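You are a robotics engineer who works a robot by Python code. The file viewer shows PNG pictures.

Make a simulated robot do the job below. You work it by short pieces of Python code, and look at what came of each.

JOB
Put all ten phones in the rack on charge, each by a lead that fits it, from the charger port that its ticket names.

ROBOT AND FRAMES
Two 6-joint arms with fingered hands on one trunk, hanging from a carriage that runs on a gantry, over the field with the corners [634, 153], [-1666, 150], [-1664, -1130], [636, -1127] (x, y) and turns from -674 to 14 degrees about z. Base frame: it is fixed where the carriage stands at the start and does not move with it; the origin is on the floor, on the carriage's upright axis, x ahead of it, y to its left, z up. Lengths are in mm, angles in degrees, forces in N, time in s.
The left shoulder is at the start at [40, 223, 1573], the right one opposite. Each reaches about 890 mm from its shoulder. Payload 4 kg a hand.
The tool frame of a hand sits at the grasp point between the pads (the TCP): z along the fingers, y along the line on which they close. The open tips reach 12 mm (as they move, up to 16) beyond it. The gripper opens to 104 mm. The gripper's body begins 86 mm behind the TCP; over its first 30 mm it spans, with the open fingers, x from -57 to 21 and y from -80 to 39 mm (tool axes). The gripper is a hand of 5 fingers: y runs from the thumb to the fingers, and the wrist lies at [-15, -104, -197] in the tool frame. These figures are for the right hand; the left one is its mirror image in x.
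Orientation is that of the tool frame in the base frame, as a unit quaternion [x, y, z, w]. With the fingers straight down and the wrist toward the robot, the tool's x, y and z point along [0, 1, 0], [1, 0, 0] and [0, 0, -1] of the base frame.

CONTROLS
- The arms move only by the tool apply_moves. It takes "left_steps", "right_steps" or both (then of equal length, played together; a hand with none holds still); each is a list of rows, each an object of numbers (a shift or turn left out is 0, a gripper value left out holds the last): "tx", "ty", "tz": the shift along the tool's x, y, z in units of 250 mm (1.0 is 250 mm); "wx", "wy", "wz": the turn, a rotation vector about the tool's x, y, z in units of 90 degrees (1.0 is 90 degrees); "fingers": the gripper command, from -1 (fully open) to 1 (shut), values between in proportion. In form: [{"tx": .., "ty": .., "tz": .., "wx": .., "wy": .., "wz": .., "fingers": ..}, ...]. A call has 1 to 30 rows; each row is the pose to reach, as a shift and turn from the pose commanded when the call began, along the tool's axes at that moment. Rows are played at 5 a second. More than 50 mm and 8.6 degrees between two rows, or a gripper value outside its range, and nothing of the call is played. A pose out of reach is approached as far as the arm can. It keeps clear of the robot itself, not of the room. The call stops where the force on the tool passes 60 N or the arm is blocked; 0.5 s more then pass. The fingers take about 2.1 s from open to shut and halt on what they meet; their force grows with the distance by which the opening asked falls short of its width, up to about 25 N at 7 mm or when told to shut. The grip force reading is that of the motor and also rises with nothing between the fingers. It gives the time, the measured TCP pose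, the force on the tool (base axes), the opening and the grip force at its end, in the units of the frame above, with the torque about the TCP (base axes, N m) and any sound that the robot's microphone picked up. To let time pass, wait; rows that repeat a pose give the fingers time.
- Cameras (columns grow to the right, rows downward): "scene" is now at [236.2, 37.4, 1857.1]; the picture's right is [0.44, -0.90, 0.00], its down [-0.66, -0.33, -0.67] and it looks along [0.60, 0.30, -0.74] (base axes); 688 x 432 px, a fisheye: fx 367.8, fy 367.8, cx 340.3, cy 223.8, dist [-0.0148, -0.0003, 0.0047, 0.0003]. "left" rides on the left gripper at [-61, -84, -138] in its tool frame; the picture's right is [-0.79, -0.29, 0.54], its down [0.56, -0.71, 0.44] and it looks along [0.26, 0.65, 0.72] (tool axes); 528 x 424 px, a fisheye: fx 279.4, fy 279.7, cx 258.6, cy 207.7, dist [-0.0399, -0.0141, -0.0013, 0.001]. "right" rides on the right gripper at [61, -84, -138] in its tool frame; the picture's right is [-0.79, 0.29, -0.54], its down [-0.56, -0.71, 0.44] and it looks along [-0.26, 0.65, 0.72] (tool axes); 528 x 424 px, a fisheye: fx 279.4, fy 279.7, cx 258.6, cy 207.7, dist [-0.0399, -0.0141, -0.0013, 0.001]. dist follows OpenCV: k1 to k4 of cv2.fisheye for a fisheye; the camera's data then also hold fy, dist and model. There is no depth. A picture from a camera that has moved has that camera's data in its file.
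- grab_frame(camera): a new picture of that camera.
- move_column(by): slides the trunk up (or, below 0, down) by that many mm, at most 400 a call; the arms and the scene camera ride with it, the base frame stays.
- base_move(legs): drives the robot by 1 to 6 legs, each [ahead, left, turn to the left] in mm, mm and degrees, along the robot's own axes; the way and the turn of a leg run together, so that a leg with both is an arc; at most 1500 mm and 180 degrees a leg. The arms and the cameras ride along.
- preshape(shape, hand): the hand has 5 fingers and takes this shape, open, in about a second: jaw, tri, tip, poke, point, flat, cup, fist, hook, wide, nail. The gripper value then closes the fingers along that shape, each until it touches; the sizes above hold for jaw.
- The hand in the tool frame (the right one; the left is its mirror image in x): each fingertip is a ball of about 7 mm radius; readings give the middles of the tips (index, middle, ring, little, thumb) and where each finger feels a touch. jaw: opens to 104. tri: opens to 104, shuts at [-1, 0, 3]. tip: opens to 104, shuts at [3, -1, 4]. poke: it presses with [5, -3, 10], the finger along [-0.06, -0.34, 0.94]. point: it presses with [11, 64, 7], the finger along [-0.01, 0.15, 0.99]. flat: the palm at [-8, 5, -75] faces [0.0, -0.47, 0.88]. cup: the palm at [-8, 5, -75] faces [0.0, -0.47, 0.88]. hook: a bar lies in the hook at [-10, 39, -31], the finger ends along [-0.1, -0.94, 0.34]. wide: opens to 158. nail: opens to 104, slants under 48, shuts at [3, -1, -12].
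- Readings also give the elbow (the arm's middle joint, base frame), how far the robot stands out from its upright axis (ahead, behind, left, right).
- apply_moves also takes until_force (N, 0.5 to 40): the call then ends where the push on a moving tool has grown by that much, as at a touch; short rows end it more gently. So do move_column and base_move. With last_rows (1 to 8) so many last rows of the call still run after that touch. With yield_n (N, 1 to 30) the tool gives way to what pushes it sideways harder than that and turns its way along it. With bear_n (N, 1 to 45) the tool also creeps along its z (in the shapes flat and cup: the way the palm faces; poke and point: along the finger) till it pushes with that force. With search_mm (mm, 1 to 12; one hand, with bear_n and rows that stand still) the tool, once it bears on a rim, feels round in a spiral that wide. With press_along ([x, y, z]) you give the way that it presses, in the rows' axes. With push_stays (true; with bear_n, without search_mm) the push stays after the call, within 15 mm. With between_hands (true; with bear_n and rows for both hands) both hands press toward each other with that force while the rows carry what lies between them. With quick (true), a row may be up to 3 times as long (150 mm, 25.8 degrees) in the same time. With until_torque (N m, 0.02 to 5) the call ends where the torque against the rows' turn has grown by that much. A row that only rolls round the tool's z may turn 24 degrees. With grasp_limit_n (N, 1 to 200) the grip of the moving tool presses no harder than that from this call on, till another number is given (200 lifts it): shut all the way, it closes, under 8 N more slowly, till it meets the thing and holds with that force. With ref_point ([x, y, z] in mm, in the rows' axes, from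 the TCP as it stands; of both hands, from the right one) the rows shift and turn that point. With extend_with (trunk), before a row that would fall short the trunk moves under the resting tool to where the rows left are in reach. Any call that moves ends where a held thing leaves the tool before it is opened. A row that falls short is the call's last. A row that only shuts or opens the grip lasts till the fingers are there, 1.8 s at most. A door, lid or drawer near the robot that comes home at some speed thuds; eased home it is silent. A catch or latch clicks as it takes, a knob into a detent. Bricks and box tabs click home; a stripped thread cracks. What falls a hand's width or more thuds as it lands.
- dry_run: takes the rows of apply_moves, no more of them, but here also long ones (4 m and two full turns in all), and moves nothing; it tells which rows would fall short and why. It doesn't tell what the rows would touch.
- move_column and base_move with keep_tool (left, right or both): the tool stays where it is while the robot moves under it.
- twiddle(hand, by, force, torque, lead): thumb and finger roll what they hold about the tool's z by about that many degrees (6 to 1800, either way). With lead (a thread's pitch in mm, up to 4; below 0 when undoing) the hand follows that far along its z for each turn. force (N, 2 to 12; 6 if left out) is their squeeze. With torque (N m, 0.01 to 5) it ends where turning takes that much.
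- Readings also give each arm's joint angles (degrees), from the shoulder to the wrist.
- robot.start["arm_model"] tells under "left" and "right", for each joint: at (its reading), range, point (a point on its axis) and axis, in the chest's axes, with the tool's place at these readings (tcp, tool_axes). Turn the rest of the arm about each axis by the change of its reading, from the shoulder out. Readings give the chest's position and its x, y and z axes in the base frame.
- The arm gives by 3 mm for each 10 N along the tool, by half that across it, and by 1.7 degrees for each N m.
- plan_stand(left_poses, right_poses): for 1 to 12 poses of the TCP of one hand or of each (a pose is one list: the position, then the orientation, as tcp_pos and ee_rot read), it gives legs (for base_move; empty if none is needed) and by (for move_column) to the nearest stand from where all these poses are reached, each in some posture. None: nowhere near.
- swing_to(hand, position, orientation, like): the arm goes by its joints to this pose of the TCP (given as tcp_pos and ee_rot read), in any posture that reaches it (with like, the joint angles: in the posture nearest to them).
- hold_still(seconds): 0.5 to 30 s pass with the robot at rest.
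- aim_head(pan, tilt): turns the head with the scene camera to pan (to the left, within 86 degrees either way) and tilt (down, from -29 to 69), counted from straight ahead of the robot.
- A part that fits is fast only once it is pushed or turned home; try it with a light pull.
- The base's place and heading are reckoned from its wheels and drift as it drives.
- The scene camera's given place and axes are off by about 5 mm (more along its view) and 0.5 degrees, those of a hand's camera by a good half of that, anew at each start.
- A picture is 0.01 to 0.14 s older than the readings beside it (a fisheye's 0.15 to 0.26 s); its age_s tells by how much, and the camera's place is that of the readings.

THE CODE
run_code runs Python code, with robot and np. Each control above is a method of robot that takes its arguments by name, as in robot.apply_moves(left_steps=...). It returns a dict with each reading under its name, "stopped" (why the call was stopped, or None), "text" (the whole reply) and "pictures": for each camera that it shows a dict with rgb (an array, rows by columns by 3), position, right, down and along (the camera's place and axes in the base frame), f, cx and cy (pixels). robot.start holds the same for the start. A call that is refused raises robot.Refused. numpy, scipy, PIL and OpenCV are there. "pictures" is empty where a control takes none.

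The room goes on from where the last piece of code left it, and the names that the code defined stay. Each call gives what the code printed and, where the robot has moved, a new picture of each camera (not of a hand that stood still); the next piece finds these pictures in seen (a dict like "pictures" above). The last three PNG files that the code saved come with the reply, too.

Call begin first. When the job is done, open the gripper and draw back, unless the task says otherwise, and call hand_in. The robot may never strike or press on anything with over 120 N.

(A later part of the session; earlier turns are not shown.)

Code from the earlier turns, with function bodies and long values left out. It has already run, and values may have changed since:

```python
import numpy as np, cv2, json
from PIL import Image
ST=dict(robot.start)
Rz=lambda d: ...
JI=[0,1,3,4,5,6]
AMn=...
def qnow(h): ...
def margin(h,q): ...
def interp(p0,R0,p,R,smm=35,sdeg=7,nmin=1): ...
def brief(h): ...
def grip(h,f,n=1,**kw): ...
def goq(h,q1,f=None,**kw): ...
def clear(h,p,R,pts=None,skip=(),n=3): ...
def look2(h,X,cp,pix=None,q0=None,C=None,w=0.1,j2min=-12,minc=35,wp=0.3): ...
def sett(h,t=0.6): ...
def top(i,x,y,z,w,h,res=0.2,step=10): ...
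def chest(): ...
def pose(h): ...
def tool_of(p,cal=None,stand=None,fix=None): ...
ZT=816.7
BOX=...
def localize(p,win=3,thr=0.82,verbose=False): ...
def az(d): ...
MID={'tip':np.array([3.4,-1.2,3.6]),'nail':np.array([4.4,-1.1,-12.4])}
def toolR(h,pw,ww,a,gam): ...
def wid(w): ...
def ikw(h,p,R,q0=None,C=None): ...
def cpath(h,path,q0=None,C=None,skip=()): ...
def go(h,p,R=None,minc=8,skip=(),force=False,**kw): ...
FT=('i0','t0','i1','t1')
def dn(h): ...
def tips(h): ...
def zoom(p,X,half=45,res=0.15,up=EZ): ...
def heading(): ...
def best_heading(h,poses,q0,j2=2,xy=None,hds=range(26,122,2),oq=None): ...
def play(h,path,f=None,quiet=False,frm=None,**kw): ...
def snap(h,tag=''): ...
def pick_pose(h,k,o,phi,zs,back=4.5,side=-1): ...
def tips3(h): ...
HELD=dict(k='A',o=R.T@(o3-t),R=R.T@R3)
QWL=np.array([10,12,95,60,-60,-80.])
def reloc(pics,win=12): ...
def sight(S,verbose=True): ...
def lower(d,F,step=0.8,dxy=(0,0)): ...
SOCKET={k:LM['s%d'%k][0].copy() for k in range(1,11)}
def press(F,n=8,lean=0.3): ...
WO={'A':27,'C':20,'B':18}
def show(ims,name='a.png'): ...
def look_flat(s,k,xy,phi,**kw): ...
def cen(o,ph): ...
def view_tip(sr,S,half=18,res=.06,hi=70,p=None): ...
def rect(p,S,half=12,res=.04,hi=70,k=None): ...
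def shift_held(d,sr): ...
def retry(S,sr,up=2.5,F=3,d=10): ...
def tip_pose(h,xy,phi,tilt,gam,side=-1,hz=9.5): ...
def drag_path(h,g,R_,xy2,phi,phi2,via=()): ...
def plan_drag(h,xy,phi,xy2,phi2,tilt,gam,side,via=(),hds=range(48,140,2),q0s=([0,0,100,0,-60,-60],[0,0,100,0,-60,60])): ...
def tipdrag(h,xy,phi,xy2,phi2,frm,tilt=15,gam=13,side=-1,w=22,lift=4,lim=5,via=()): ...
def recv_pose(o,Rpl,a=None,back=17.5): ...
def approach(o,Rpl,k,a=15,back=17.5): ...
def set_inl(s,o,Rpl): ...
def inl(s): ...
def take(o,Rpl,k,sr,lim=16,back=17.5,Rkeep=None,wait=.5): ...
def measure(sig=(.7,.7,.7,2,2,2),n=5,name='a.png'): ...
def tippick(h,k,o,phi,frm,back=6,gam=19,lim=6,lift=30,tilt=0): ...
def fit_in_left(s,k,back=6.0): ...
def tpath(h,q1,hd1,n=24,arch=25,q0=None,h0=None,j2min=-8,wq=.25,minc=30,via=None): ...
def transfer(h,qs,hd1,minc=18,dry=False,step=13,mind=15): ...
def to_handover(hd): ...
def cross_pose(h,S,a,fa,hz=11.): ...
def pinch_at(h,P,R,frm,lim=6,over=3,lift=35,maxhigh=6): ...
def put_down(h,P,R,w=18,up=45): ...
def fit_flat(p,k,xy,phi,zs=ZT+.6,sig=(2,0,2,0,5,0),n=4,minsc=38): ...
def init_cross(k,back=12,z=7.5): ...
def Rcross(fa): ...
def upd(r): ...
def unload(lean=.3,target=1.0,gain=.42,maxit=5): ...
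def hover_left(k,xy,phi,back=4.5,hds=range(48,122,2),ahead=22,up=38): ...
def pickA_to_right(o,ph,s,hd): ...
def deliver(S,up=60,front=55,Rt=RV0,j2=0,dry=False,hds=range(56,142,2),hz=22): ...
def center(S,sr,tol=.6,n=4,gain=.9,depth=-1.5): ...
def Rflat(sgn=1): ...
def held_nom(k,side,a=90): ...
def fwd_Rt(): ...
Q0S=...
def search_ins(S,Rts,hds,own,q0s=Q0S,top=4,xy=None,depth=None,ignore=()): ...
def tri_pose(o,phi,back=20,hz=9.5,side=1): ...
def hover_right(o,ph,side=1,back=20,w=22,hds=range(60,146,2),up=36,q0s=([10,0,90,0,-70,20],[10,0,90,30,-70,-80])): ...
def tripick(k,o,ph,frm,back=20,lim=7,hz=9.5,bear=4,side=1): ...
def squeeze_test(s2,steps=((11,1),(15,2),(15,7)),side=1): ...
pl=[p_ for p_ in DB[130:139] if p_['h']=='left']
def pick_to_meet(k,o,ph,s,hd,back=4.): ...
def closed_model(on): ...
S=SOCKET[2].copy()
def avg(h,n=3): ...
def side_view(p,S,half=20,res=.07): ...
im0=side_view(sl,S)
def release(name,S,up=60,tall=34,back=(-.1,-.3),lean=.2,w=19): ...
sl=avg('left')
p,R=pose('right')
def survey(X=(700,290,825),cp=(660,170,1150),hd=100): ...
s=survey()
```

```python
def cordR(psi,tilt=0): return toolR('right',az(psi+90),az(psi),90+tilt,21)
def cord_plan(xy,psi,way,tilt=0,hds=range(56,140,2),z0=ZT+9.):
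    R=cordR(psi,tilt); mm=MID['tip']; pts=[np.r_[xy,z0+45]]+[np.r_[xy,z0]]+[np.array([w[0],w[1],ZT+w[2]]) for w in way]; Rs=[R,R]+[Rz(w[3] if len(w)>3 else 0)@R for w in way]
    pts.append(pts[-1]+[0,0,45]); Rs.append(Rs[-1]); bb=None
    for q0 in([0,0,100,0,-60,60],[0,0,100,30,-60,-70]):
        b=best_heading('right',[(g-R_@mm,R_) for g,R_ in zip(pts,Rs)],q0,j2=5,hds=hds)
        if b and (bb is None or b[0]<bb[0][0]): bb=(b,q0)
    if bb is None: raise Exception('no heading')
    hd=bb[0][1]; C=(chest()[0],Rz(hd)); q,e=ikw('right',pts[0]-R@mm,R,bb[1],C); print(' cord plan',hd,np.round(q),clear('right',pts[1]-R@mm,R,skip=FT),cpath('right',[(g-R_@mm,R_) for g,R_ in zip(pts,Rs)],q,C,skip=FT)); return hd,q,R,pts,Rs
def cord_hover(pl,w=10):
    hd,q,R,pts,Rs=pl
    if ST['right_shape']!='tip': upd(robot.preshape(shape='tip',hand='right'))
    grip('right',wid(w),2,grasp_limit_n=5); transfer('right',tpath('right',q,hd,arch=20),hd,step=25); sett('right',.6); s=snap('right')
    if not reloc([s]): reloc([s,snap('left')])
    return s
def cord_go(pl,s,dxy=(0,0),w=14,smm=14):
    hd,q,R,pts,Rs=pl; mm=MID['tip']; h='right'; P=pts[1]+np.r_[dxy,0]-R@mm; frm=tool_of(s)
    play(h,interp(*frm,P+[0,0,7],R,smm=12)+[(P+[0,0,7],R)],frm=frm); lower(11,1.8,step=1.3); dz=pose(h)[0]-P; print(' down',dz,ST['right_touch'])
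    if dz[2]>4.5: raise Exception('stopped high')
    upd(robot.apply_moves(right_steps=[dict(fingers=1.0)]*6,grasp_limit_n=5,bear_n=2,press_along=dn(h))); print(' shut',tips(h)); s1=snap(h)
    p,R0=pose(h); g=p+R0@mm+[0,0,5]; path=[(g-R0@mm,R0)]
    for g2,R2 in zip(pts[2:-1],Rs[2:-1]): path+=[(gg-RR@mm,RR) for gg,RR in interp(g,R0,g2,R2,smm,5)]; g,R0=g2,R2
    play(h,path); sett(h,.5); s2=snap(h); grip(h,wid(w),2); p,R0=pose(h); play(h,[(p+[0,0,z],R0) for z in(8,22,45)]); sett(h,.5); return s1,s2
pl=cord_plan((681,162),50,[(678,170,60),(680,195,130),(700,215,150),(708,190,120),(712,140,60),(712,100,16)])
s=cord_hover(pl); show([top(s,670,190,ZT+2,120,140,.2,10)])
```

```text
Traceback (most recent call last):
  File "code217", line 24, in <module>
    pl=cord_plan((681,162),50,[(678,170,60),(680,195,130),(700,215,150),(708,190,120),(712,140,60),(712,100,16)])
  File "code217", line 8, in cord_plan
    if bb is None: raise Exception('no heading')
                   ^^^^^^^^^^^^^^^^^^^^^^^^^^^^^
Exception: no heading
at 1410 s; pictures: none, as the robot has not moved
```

```python
s=snap('right'); reloc([s]); print(brief('right'),brief('left'),chest()[0],heading())
Image.fromarray(top(s,730,220,ZT+3,440,360,0.4,50)).save('a.png')
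Image.fromarray(snap('scene')['rgb']).save('b.png')
Image.fromarray(s['rgb']).save('c.png')
```

```text
stand [-0.56 -0.55 -0.01] n [11] rms 0.33
right: p=[ 719.63  255.16 1010.46] F=[-1.2, -0.5, 0.2] w=15.4 gf=0.0 q=[  7.4   0.3 118.8  -4.7 -89.2   8.8] stop=None left: p=[218.12 259.44 935.61] F=[0.1, -0.5, -0.1] w=0.0 gf=0.0 q=[ 10.5  12.4  95.1  60.5 -60.2 -80.2] stop=None [ 522.31 -270.41 1384.9 ] 99.90380989708311
at 1410 s; pictures: a.png, b.png, c.png
```

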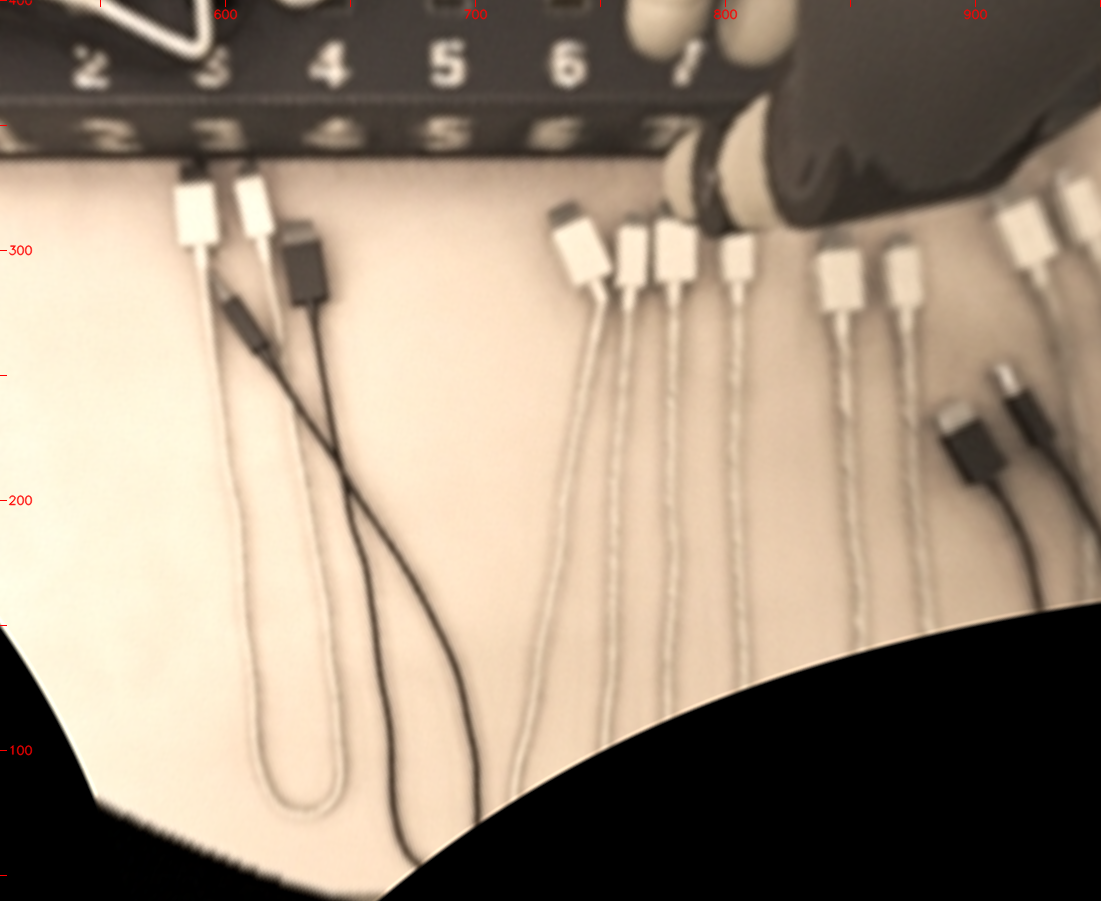

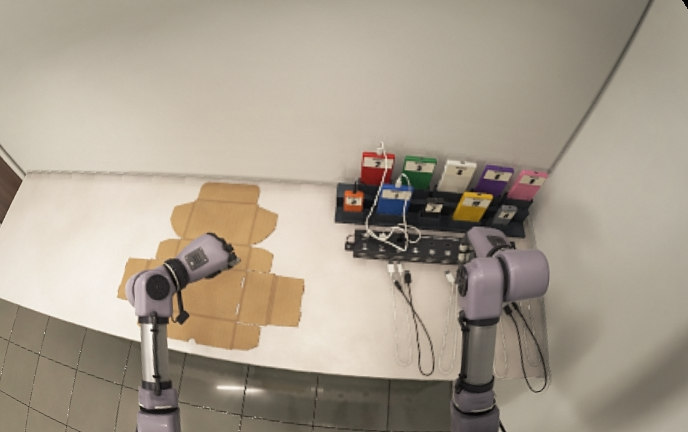

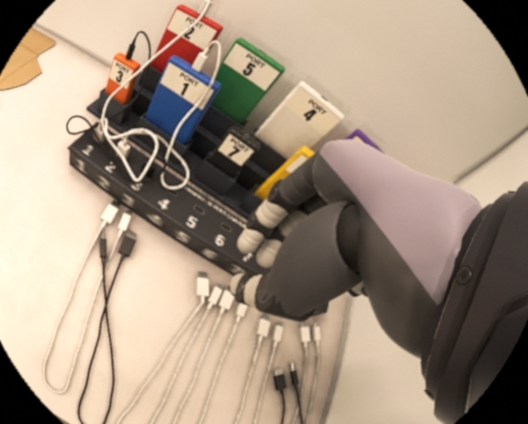

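```python
c0=chest()[0].copy()
for dy,dz in[(0,0),(-70,0),(0,70),(-70,70),(-120,0)]:
  for psi in(30,50,70,210,230):
    R=cordR(psi); mm=MID['tip']; best=None
    for hd in range(56,142,4):
        for q0 in([0,0,100,0,-60,60],[0,0,100,30,-60,-70]):
            C=(c0+[0,dy,dz],Rz(hd)); q=np.array(q0,float); ok=True; sc=0; qs=[]
            for g in([681,162,ZT+9],[681,162,ZT+60],[700,190,ZT+130],[712,110,ZT+16]):
                q,e=ikw('right',np.array(g)-R@mm,R,q,C); qs.append(np.round(q))
                if e>1 or q[1]<-8 or margin('right',q)<10 or q[2]<30: ok=False;break
                sc+=abs(q[1]-5)+max(0,25-margin('right',q))+max(0,25-abs(q[4]))
            if ok and (best is None or sc<best[0]): best=(round(sc),hd,qs[0],qs[2],qs[3])
    print(dy,dz,psi,best)
```

```text
0 0 30 None
0 0 50 None
0 0 70 (29, 128, array([-29.,   5., 110., -34., -77.,  88.]), array([-29.,  19., 131., -21., -99.,  85.]), array([-40.,   3., 116., -36., -73.,  91.]))
0 0 210 (81, 104, array([  1.,  15.,  97.,  52., -92., -80.]), array([   5.,   27.,  111.,   65., -100.,  -64.]), array([-10.,  23., 107.,  58., -88., -77.]))
0 0 230 (127, 112, array([ -2.,  24.,  97.,  61., -96., -91.]), array([ -0.,  40., 111.,  79., -98., -75.]), array([-14.,  32., 108.,  67., -89., -88.]))
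-70 0 30 None
-70 0 50 (46, 116, array([ -3.,  -2.,  90., -39., -85.,  90.]), array([   2.,    4.,  106.,  -34., -103.,   77.]), array([-13.,  -1., 100., -38., -86.,  89.]))
-70 0 70 (15, 120, array([-12.,   4.,  98., -32., -76.,  78.]), array([ -8.,  13., 116., -23., -96.,  69.]), array([-23.,   5., 107., -32., -75.,  79.]))
-70 0 210 (79, 104, array([ 14.,  15.,  81.,  51., -92., -85.]), array([  18.,   22.,   94.,   61., -104.,  -71.]), array([  3.,  21.,  94.,  58., -91., -81.]))
-70 0 230 (139, 116, array([  5.,  28.,  85.,  65., -94., -94.]), array([  7.,  42.,  98.,  81., -99., -80.]), array([ -7.,  36.,  97.,  73., -88., -90.]))
0 70 30 (82, 116, array([ -6.,  -6.,  79., -41., -87., 115.]), array([  -5.,   -3.,  100.,  -39., -104.,  100.]), array([-16.,  -6.,  89., -41., -86., 114.]))
0 70 50 (24, 132, array([-24.,   5.,  93., -32., -81., 113.]), array([ -27.,   16.,  117.,  -21., -101.,  107.]), array([-34.,   3., 100., -34., -79., 115.]))
0 70 70 (13, 128, array([-26.,   4.,  94., -37., -66.,  96.]), array([-29.,  14., 118., -25., -86.,  87.]), array([-36.,   3., 100., -39., -63.,  99.]))
0 70 210 (28, 96, array([ 11.,   4.,  73.,  41., -88., -97.]), array([  13.,    9.,   93.,   47., -104.,  -82.]), array([  1.,   8.,  86.,  45., -90., -94.]))
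0 70 230 (84, 108, array([   6.,   14.,   77.,   50.,  -93., -105.]), array([   6.,   24.,   97.,   63., -105.,  -89.]), array([  -5.,   19.,   90.,   55.,  -92., -102.]))
-70 70 30 (48, 116, array([  5.,  -2.,  68., -37., -86., 114.]), array([   6.,    2.,   89.,  -34., -104.,  101.]), array([ -6.,  -1.,  81., -37., -88., 113.]))
-70 70 50 (16, 124, array([ -8.,   5.,  81., -33., -79., 104.]), array([ -8.,  13., 103., -25., -98.,  94.]), array([-18.,   5.,  91., -33., -79., 105.]))
-70 70 70 (9, 120, array([-10.,   4.,  83., -35., -64.,  85.]), array([-10.,  11., 105., -25., -84.,  74.]), array([-20.,   4.,  92., -35., -64.,  87.]))
-70 70 210 (20, 96, array([  27.,    4.,   49.,   41.,  -83., -103.]), array([  26.,    8.,   73.,   45., -101.,  -88.]), array([ 14.,   8.,  70.,  44., -89., -98.]))
-70 70 230 (91, 112, array([  16.,   18.,   62.,   53.,  -90., -109.]), array([  14.,   28.,   83.,   64., -103.,  -93.]), array([   3.,   23.,   78.,   59.,  -91., -104.]))
-120 0 30 None
-120 0 50 (26, 116, array([  4.,   1.,  81., -36., -84.,  90.]), array([   9.,    7.,   97.,  -31., -102.,   78.]), array([ -6.,   2.,  94., -35., -86.,  89.]))
-120 0 70 (10, 116, array([ -2.,   3.,  88., -32., -73.,  73.]), array([  4.,  10., 104., -24., -92.,  63.]), array([-12.,   5.,  99., -30., -74.,  74.]))
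-120 0 210 (72, 104, array([ 24.,  14.,  65.,  50., -91., -90.]), array([  28.,   20.,   80.,   57., -104.,  -77.]), array([ 12.,  19.,  82.,  56., -92., -85.]))
-120 0 230 (150, 120, array([ 11.,  32.,  74.,  68., -92., -98.]), array([ 11.,  45.,  88.,  82., -98., -85.]), array([ -4.,  40.,  89.,  77., -86., -93.]))
at 1410 s; pictures: none, as the robot has not moved
```

```python
r=upd(robot.move_column(by=70)); sett('right',.5); print(chest()[0])
pl=cord_plan((681,162),210,[(678,168,50),(682,185,120),(705,200,135),(712,170,100),(712,130,50),(712,110,16)])
s=cord_hover(pl); print(brief('right'))
Image.fromarray(top(s,670,200,ZT+2,200,240,0.25,20)).save('a.png')
```

```text
[ 520.91 -270.81 1452.6 ]
 cord plan 96 [  9.   5.  84.  42. -95. -90.] [(36, 'table', 'm'), (112, 'chg', 'l'), (149, 'A3', 'l')] {'E': np.float64(0.1), 'j2': 4, 'mg': 11, 'cl': (36, 'table', 'm'), 'q': array([ -1.,  10.,  97.,  47., -96., -88.])}
 plan [[683, 218, 997], [715, 206, 997], [679, 165, 874]] (45, 'table', 'i0') 350 j2 0
RELOC FAILED
stand [-1.25  0.04  0.04] n [2, 5] rms 0.25
right: p=[677.41 165.43 873.85] F=[0.1, 0.5, 0.7] w=9.0 gf=0.0 q=[  9.7   4.8  84.3  42.1 -95.1 -90.4] stop=None
at 1423 s; pictures: scene, right, left, a.png
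```

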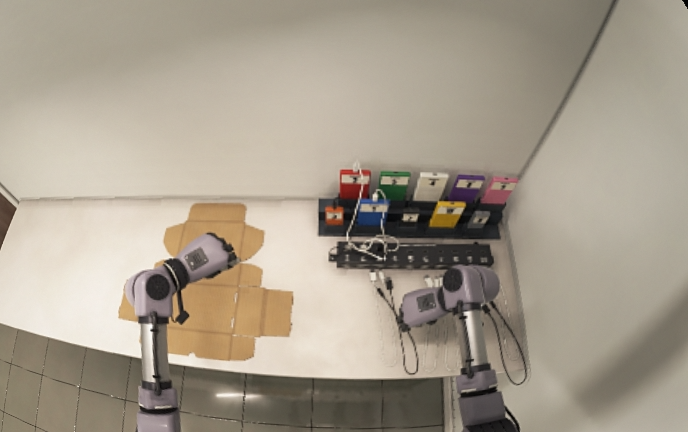

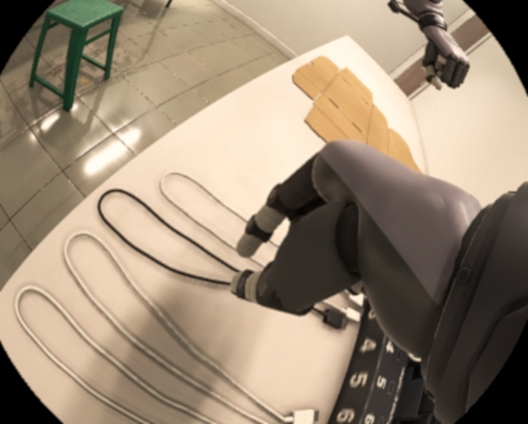

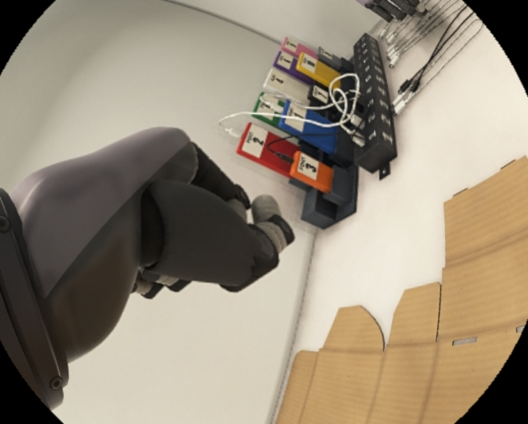

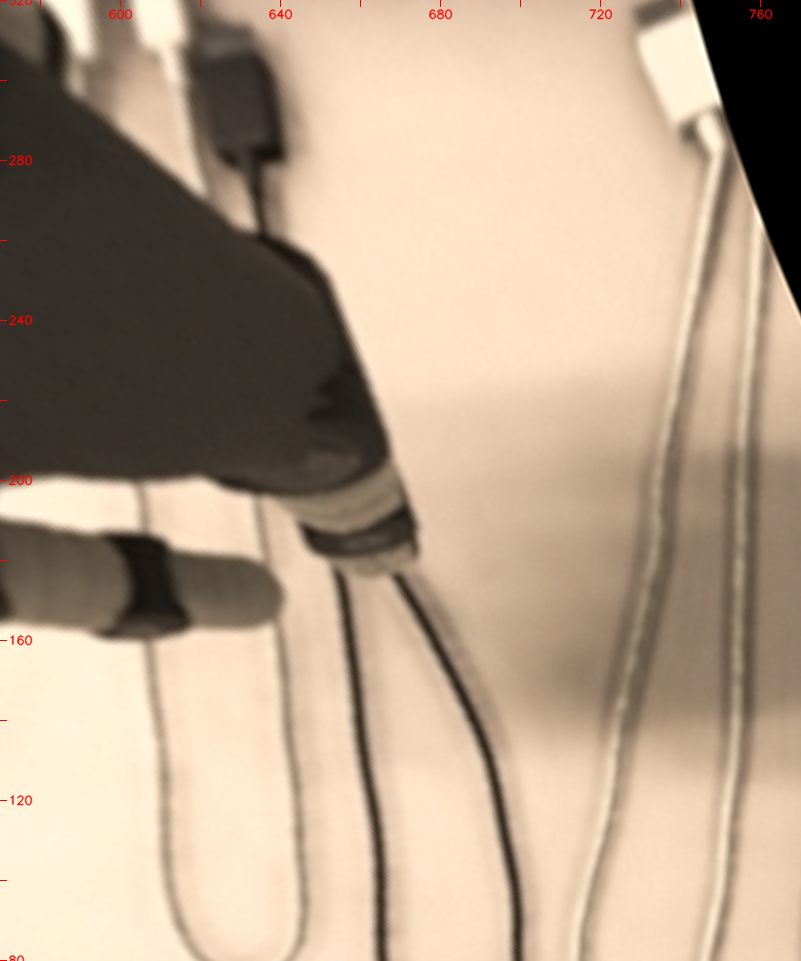

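```python
hd,q,R,pts,Rs=pl; mm=MID['tip']; h='right'; P=np.array([683,154,ZT+9.])-R@mm; frm=tool_of(s)
play(h,interp(*frm,P+[0,0,7],R,smm=12)+[(P+[0,0,7],R)],frm=frm); lower(11,1.8,step=1.3); dz=pose(h)[0]-P; print(' down',dz,ST['right_touch'])
assert dz[2]<4.5
upd(robot.apply_moves(right_steps=[dict(fingers=1.0)]*6,grasp_limit_n=5,bear_n=2,press_along=dn(h))); print(' shut',tips(h),ST['right_grip_width'],ST['right_grip_force']); s1=snap(h)
p,R0=pose(h); g=p+R0@mm+[0,0,5]; path=[(g-R0@mm,R0)]
for g2 in([680,160,ZT+50],[676,172,ZT+95]): path+=[(gg-RR@mm,RR) for gg,RR in interp(g,R0,np.array(g2),R0,12,5)]; g=np.array(g2)
play(h,path); sett(h,.6); print(brief(h),tips(h))
```

```text
lower [-0.6  -1.14 -6.49] F [-0.7, 0.9, 0.1] ['stopped in row 7 (right hand): the force on the tool changed by as much as was asked; the '] {}
 down [ 0.71 -0.08  0.3 ] None
 shut ([[6.4, 1.7, 3.7], [-1.6, -3.4, 2.2]], None) 0.1 5.0
right: p=[673.51 174.96 915.3 ] F=[-0.5, 0.6, 0.3] w=0.1 gf=4.6 q=[  10.3    4.7   91.2   42.1 -100.5  -85.6] stop=None ([[6.4, 1.7, 3.7], [-1.5, -5.0, 3.7]], None)
at 1431 s; pictures: scene, right
```

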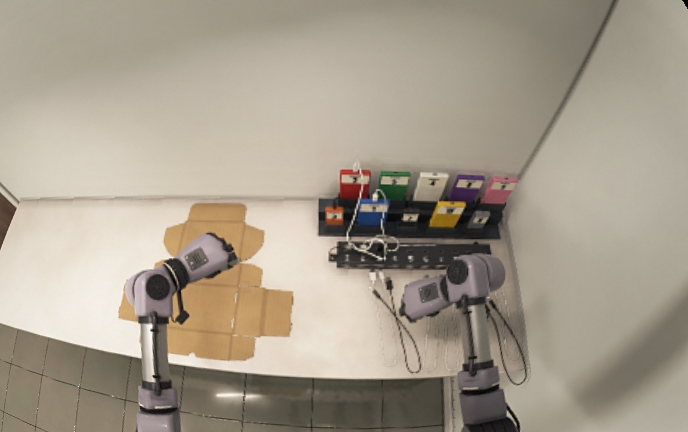

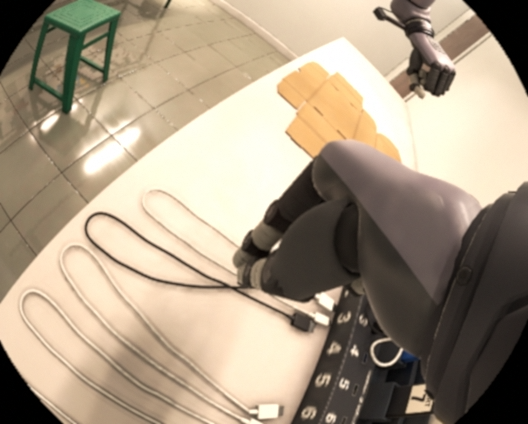

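```python
print(WO)
oB=np.r_[np.array([608,270.])+az(122)[:2]*11.25,0]
c0=chest()[0].copy()
for side in(1,-1):
    Pp,Rp=pick_pose('right','B',oB,122,ZT,9,side); Pq,Rq=pick_pose('right','B',np.r_[695,255,0],95,ZT,9,side)
    print(side,Pp,Rp[:,0],Rp[:,1],Rp[:,2],clear('right',Pp,Rp,skip=FT))
    for q0 in([0,0,100,0,-60,60],[0,0,100,30,-60,-70]):
        print(best_heading('right',[(Pp,Rp),(Pp+[0,0,60],Rp),(Pq,Rq)],q0,j2=4,hds=range(56,142,2)))
```

```text
{'A': 27, 'C': 20, 'B': 18}
1 [609.15 268.02 811.3 ] [-0.29  0.96  0.  ] [ 0.96  0.29 -0.  ] [-0.  0. -1.] [(18, 'table', 'm'), (35, 'chg', 'i2'), (64, 'A1', 'cam')]
(np.float64(20.856692741853703), 128, array([  1.,  11.,  68., -14., -97., 137.]))
(np.float64(20.859569229969544), 128, array([  1.,  11.,  68., -14., -97., 137.]))
-1 [604.47 275.79 811.3 ] [ 0.29 -0.96 -0.  ] [-0.96 -0.29  0.  ] [-0.  0. -1.] [(5, 'chg', 'l'), (18, 'table', 'm'), (36, 'A2', 'lk')]
(np.float64(23.104213606730656), 108, array([ 10.,  18.,  67.,  56., -68., -80.]))
(np.float64(23.104190340128003), 108, array([ 10.,  18.,  67.,  56., -68., -80.]))
at 1431 s; pictures: none, as the robot has not moved
```

```python
p,R=pose('right'); grip('right',wid(14),2); go('right',p+[0,0,30],R)
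upd(robot.preshape(shape='nail',hand='right')); grip('right',wid(15),2,grasp_limit_n=5)
Pp,Rp=pick_pose('right','B',oB,122,ZT,11,1)
hd=124; C=(chest()[0],Rz(hd)); Ph=Pp-Rp[:,0]*14+[0,0,42]
qh,e=ikw('right',Ph+[0,0,30],Rp,[1,11,68,-14,-97,137],C); print(np.round(qh),e,AMn['right']['rg'][JI])
qs=tpath('right',qh,hd,arch=70); transfer('right',qs,hd,step=25,dry=True)
```

```text
[  3.  -1.  80. -36. -95. 108.] 0.011455667800740123 [[ -66.  170.]
 [ -23.  147.]
 [   2.  144.]
 [-164.  164.]
 [-115.  115.]
 [-172.  172.]]
 plan [[714, 178, 980], [600, 211, 980], [689, 219, 947], [567, 245, 947], [614, 253, 883]] (54, 'table', 'i0') 338 j2 -1
at 1438 s; pictures: scene, right
```

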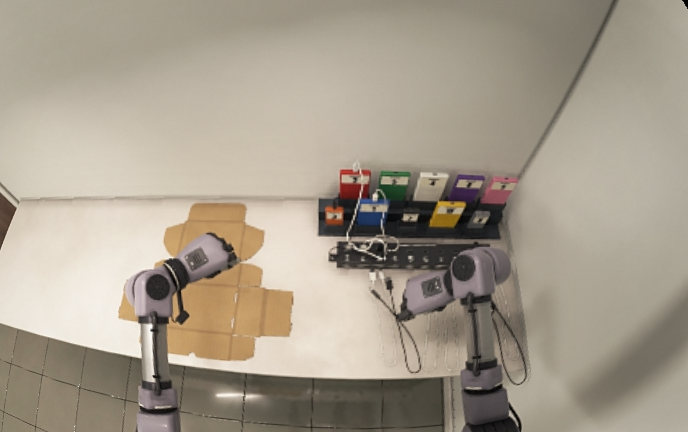

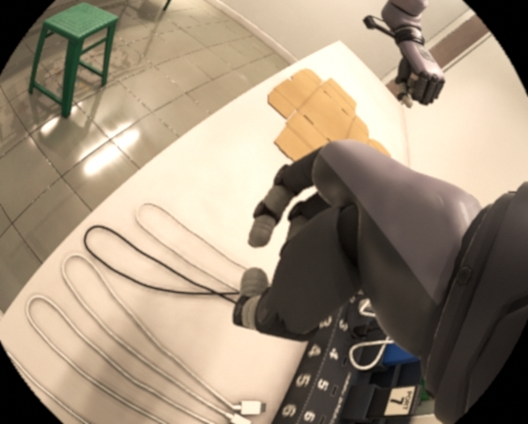

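```python
transfer('right',qs,hd,step=25); go('right',Ph,Rp,minc=5); sett('right',.6); s=snap('right'); sl=snap('left')
print(reloc([s,sl]),brief('right'))
show([top(s,612,268,ZT+4,90,90,.12,10)])
```

```text
plan [[714, 178, 980], [600, 211, 980], [689, 219, 947], [567, 245, 947], [614, 253, 883]] (54, 'table', 'i0') 338 j2 -1
stand [-1.79 -0.4   0.07] n [4, 1] rms 0.45
True right: p=[612.76 251.23 854.73] F=[-0.3, 0.0, 0.0] w=14.7 gf=0.2 q=[  4.4  -1.5  73.3 -36.7 -89.8 111.3] stop=None
at 1454 s; pictures: scene, right, left, a.png
```

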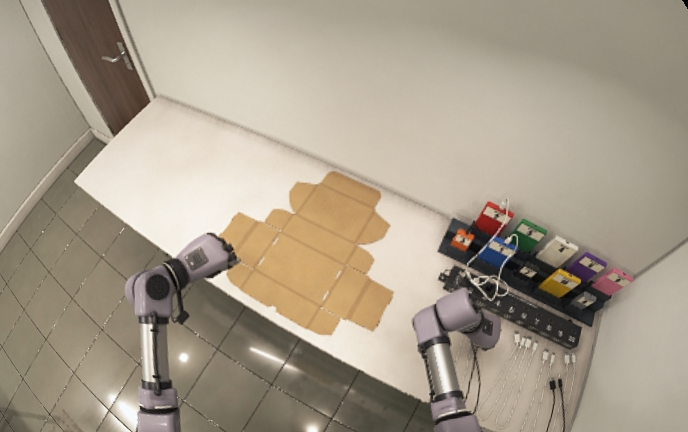

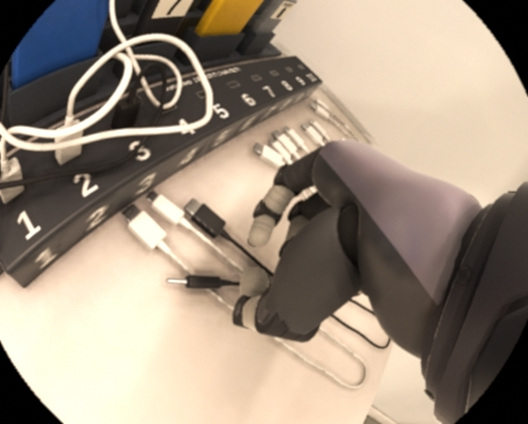

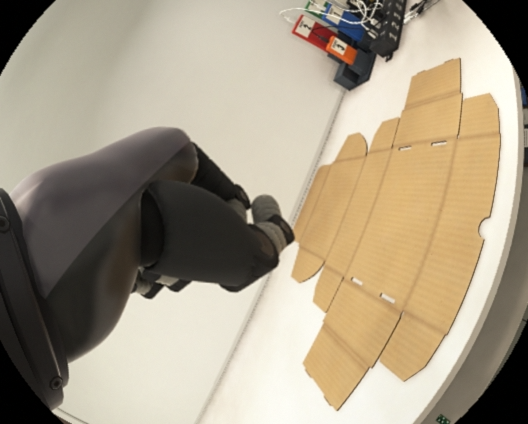

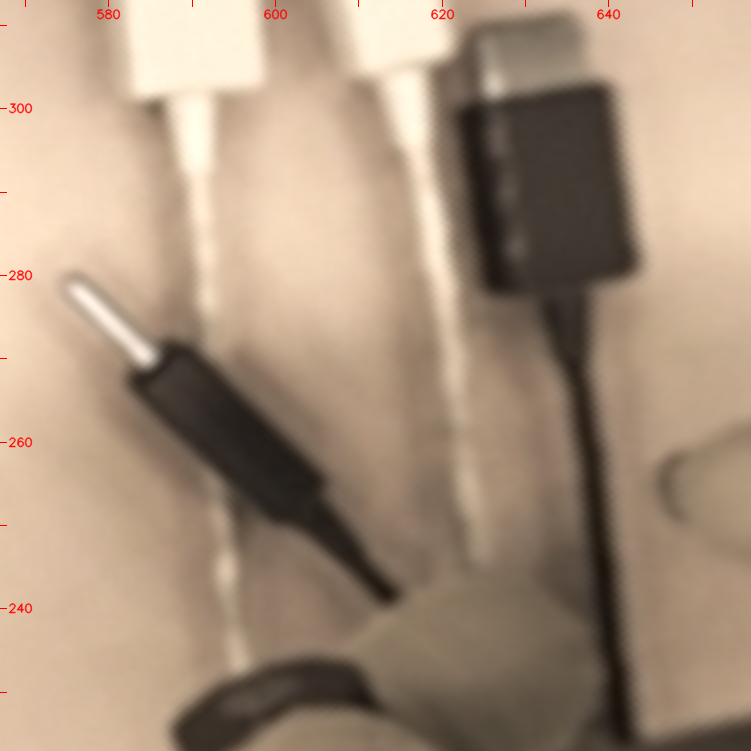

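```python
o,ph,R2=look_flat(s,'B',(593,261),135,zs=ZT+3.5,sig=(2,0,2,0,5,0),minsc=20)
upd(robot.preshape(shape='tip',hand='right')); grip('right',wid(18),2,grasp_limit_n=5)
P,R=tip_pose('right',(o-az(ph)*11.5)[:2],ph,0,19,1); P2,R2_=tip_pose('right',(688,275),97,0,19,1)
print(P,cpath('right',[(P,R),(P+[0,0,40],R),(P2+[0,0,40],R2_),(P2,R2_)],skip=FT),cpath('right',[(P,R)],skip=FT))
```

```text
flat B [583.39 269.79 824.1 ] 136.3 [0.33 1.76 1.31] [77.9 77.9 77.8 61.7]
[594.33 259.37 829.8 ] {'E': np.float64(0.0), 'j2': -3, 'mg': 10, 'cl': (37, 'table', 'm'), 'q': array([ 11.,   9.,  61., -18., -98., 134.])} {'E': np.float64(0.0), 'j2': -2, 'mg': 21, 'cl': (37, 'table', 'm'), 'q': array([  5.,  -2.,  68., -40., -81., 107.])}
at 1457 s; pictures: scene, a.png
```

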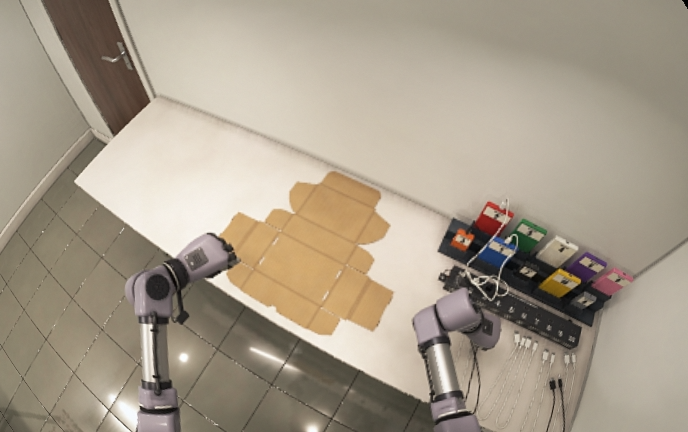

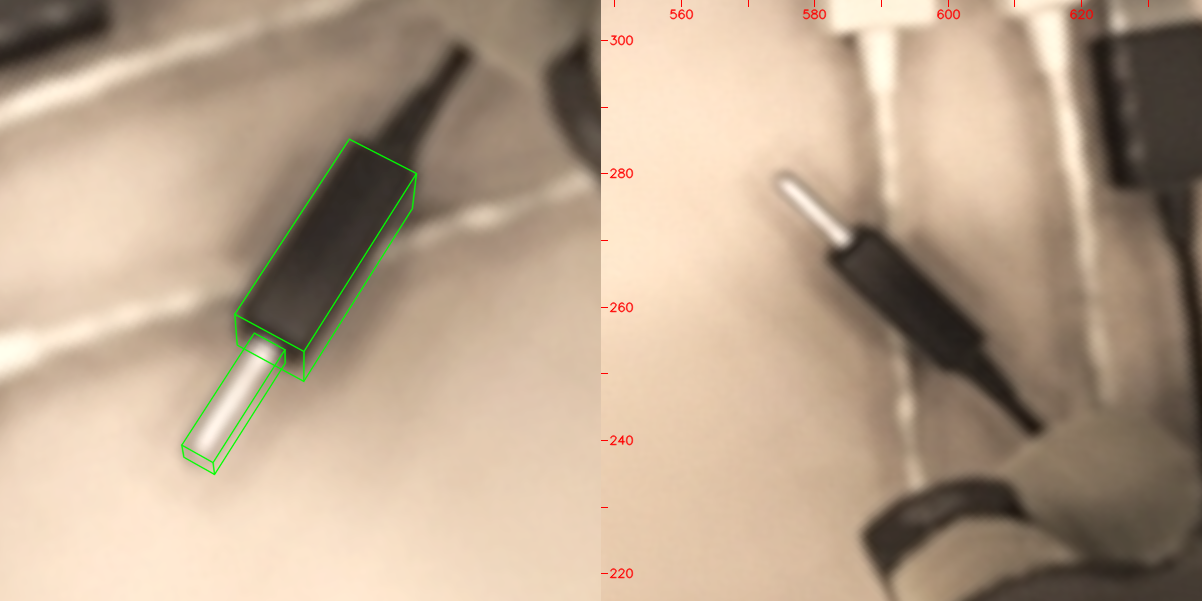

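```python
s1,s2=pinch_at('right',P,R,tool_of(s),lim=5,lift=32)
show([zoom(x,tool_of(x)[0],40,.15)[0] for x in(s1,s2)])
```

```text
down [1.98 0.61 0.35] True [None, None, None, None, [3.5, -20.1, 12.6]]
 shut 3.5 4.8 ([[5.8, 7.8, 4.9], [-0.3, -7.2, 1.3]], [[4.9, 6.4, 4.0], [2.2, -2.3, 3.1]])
 lift 3.5 5.3 ([[5.8, 7.8, 4.9], [-0.3, -7.2, 1.3]], [[4.7, 5.6, 4.2], [2.1, -2.4, 2.9]])
at 1464 s; pictures: scene, right, a.png
```

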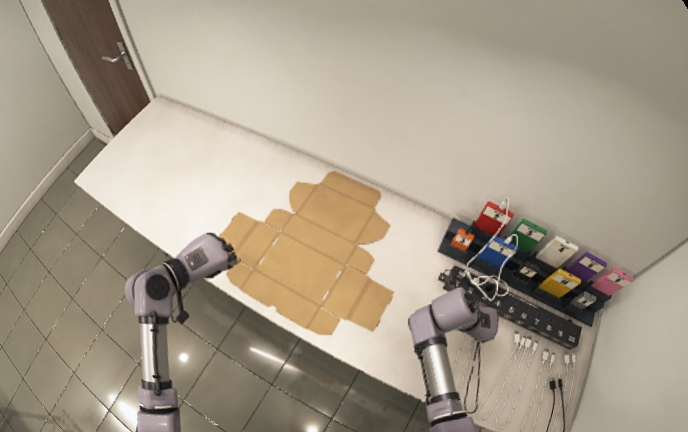

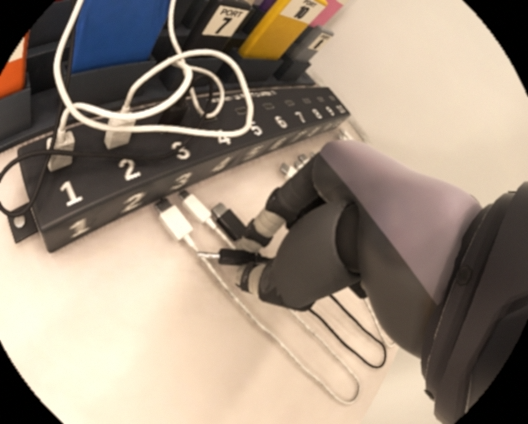

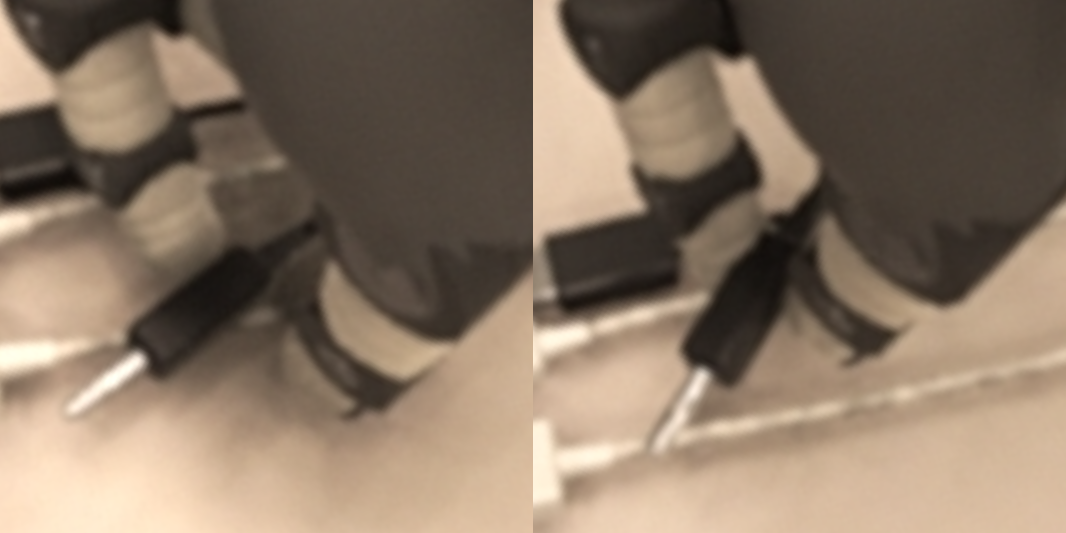

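```python
P2,R2_=tip_pose('right',(688,272),92,0,19,1)
p,R=pose('right'); play('right',interp(p,R,P2+[0,0,30],R2_,smm=12,sdeg=5)); print(tips('right'),brief('right'))
put_down('right',P2,R2_,w=16); s=snap('right'); reloc([s,snap('left')])
show([top(s,670,230,ZT+3,200,220,.25,20)])
```

```text
([[5.8, 7.8, 4.9], [-0.3, -7.2, 1.3]], [[4.7, 5.7, 4.0], [1.9, -1.7, 3.4]]) right: p=[686.6  269.53 860.84] F=[-0.2, -0.7, 0.3] w=3.5 gf=4.3 q=[  10.6    9.5   67.3  -15.7 -105.   136.4] stop=None
 put [ 0.02  1.05 -0.32] [[6.7, 6.2, 5.2], [1.8, -2.0, 2.6]]
stand [-1.52 -1.28  0.02] n [11, 1] rms 0.31
at 1473 s; pictures: scene, right, a.png
```

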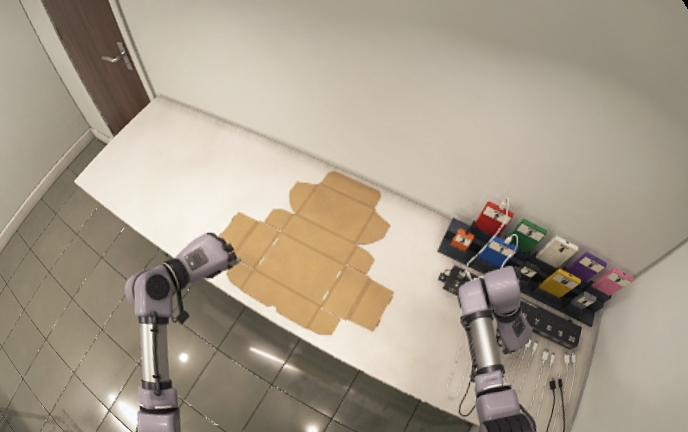

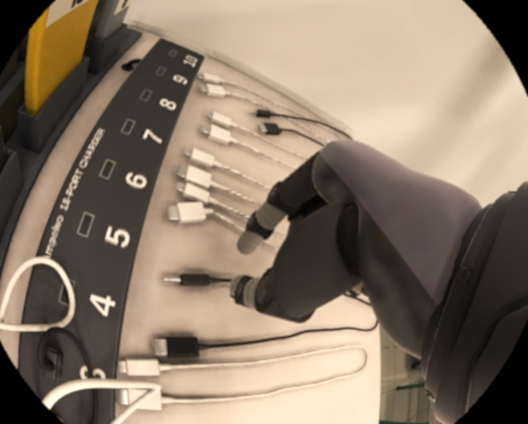

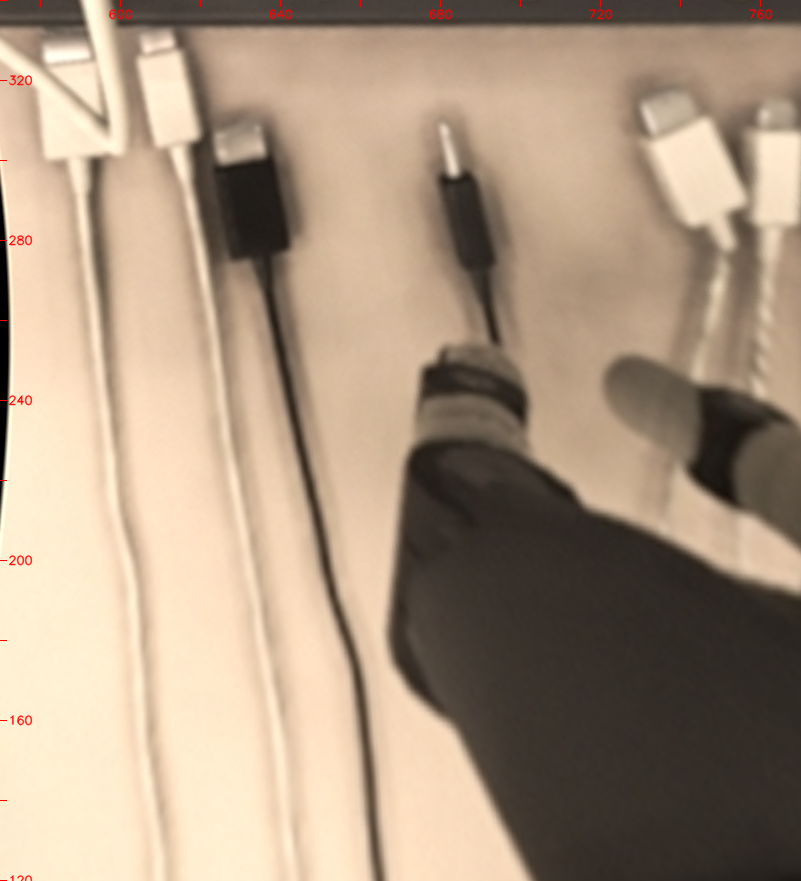

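```python
o,ph,R2=fit_flat(s,'B',(687,285),103,minsc=20)
P,R=tri_pose(o,ph,12,side=1); Ph=P-R[:,0]*16+[0,0,36]
print(cpath('right',[(Ph,R),(P,R)],skip=FT),best_heading('right',[(P,R),(Ph+[0,0,40],R)],qnow('right'),j2=4,hds=range(60,146,2)))
print({k:v for k,v in HELD.items()}); print(Q0S)
```

```text
flat B [683.01 296.99 821.2 ] 103.5 [1.1  1.33 0.48] [72.7 72.7 72.7 72.7]
{'E': np.float64(0.0), 'j2': 8, 'mg': 22, 'cl': (22, 'chg', 'i2'), 'q': array([  5.,   8.,  66., -27., -85., 114.])} (np.float64(6.826888330411757), 118, array([  6.,   4.,  81., -32., -96., 103.]))
{'k': 'C', 'o': array([ 2.69,  0.71, 21.17]), 'R': array([[-0.93, -0.36, -0.  ],
       [ 0.36, -0.93, -0.08],
       [ 0.03, -0.07,  1.  ]])}
[[15, 6, 51, -105, -51, 32], [10, 5, 80, 30, -30, -100], [20, 5, 60, 70, -50, -150], [20, 5, 60, -100, -60, -140], [20, 5, 70, 110, 60, -25], [20, 5, 60, -50, 45, -40], [20, 5, 60, 70, 40, 40]]
at 1473 s; pictures: none, as the robot has not moved
```

```python
upd(robot.preshape(shape='tri',hand='right')); grip('right',wid(17),2,grasp_limit_n=7)
go('right',Ph,R,minc=5); sett('right',.6); s=snap('right'); localize(s,3); print(s['fix'])
o,ph,R2=look_flat(s,'B',(o-az(ph)*11.25)[:2],ph,minsc=20)
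```

```text
[ 0.16  1.08  0.2  -0.01  0.11 -0.03]
 flat B [683.29 296.73 821.2 ] 103.1 [-0.14 -0.32 -0.4 ] [72.3 72.3 72.3 67.6]
at 1478 s; pictures: scene, right, a.png
```

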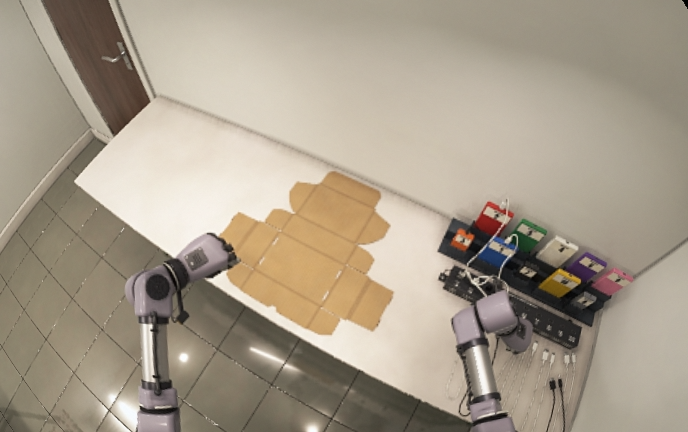

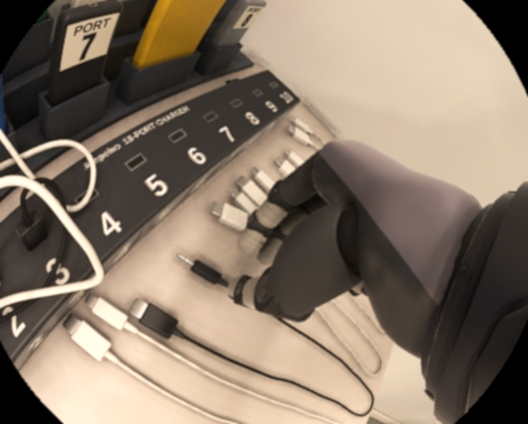

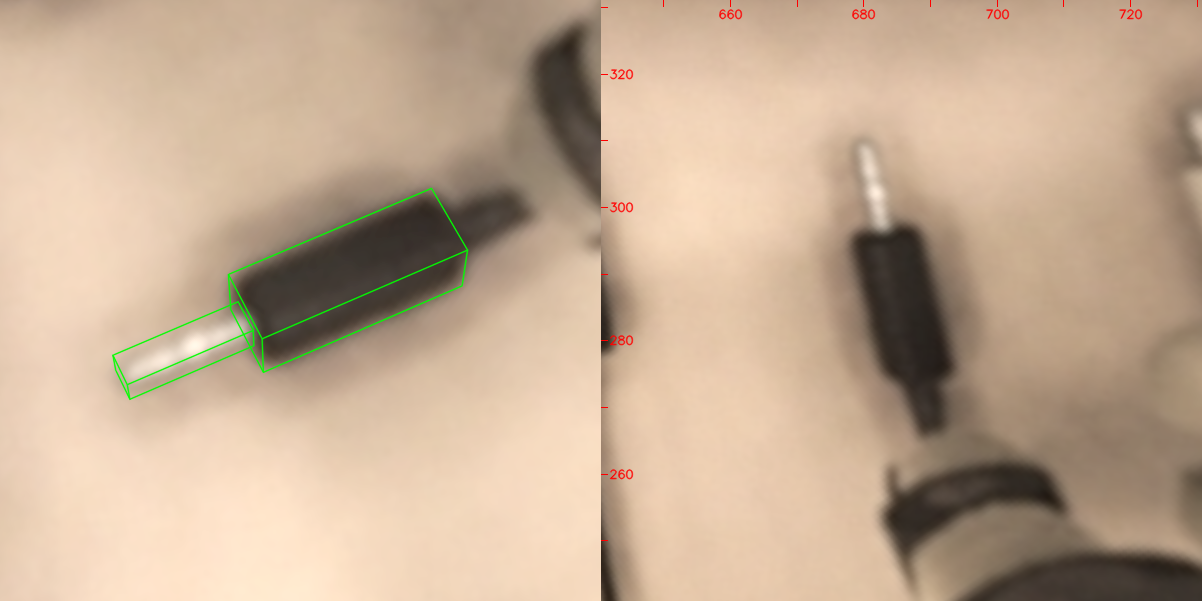

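```python
s1,s2=tripick('B',o,ph,tool_of(s),back=12)
show([zoom(x,tool_of(x)[0],40,.15)[0] for x in(s1,s2)])
```

```text
lower [-1.18  0.16 -7.2 ] F [0.1, -0.4, 0.6] ['stopped in row 8 (right hand): the force on the tool changed by as much as was asked; the '] {}
 down [-0.13 -0.7   0.17] [None, None, None, None, [4.6, -20.1, 12.4]]
 shut 2.1 7.3 ([[6.1, 8.8, 3.8], [-9.5, 8.8, 3.9], [-0.7, -10.2, 3.4]], [[5.7, 3.8, 3.6], [-9.8, 4.3, 2.8], [0.7, -8.9, 7.4]])
 lift ([[6.1, 8.8, 3.8], [-9.5, 8.8, 3.9], [-0.7, -10.2, 3.4]], [[6.3, 4.4, 4.1], [-10.2, 4.0, 3.4], [0.0, -5.0, 3.9]])
at 1486 s; pictures: scene, right, a.png
```

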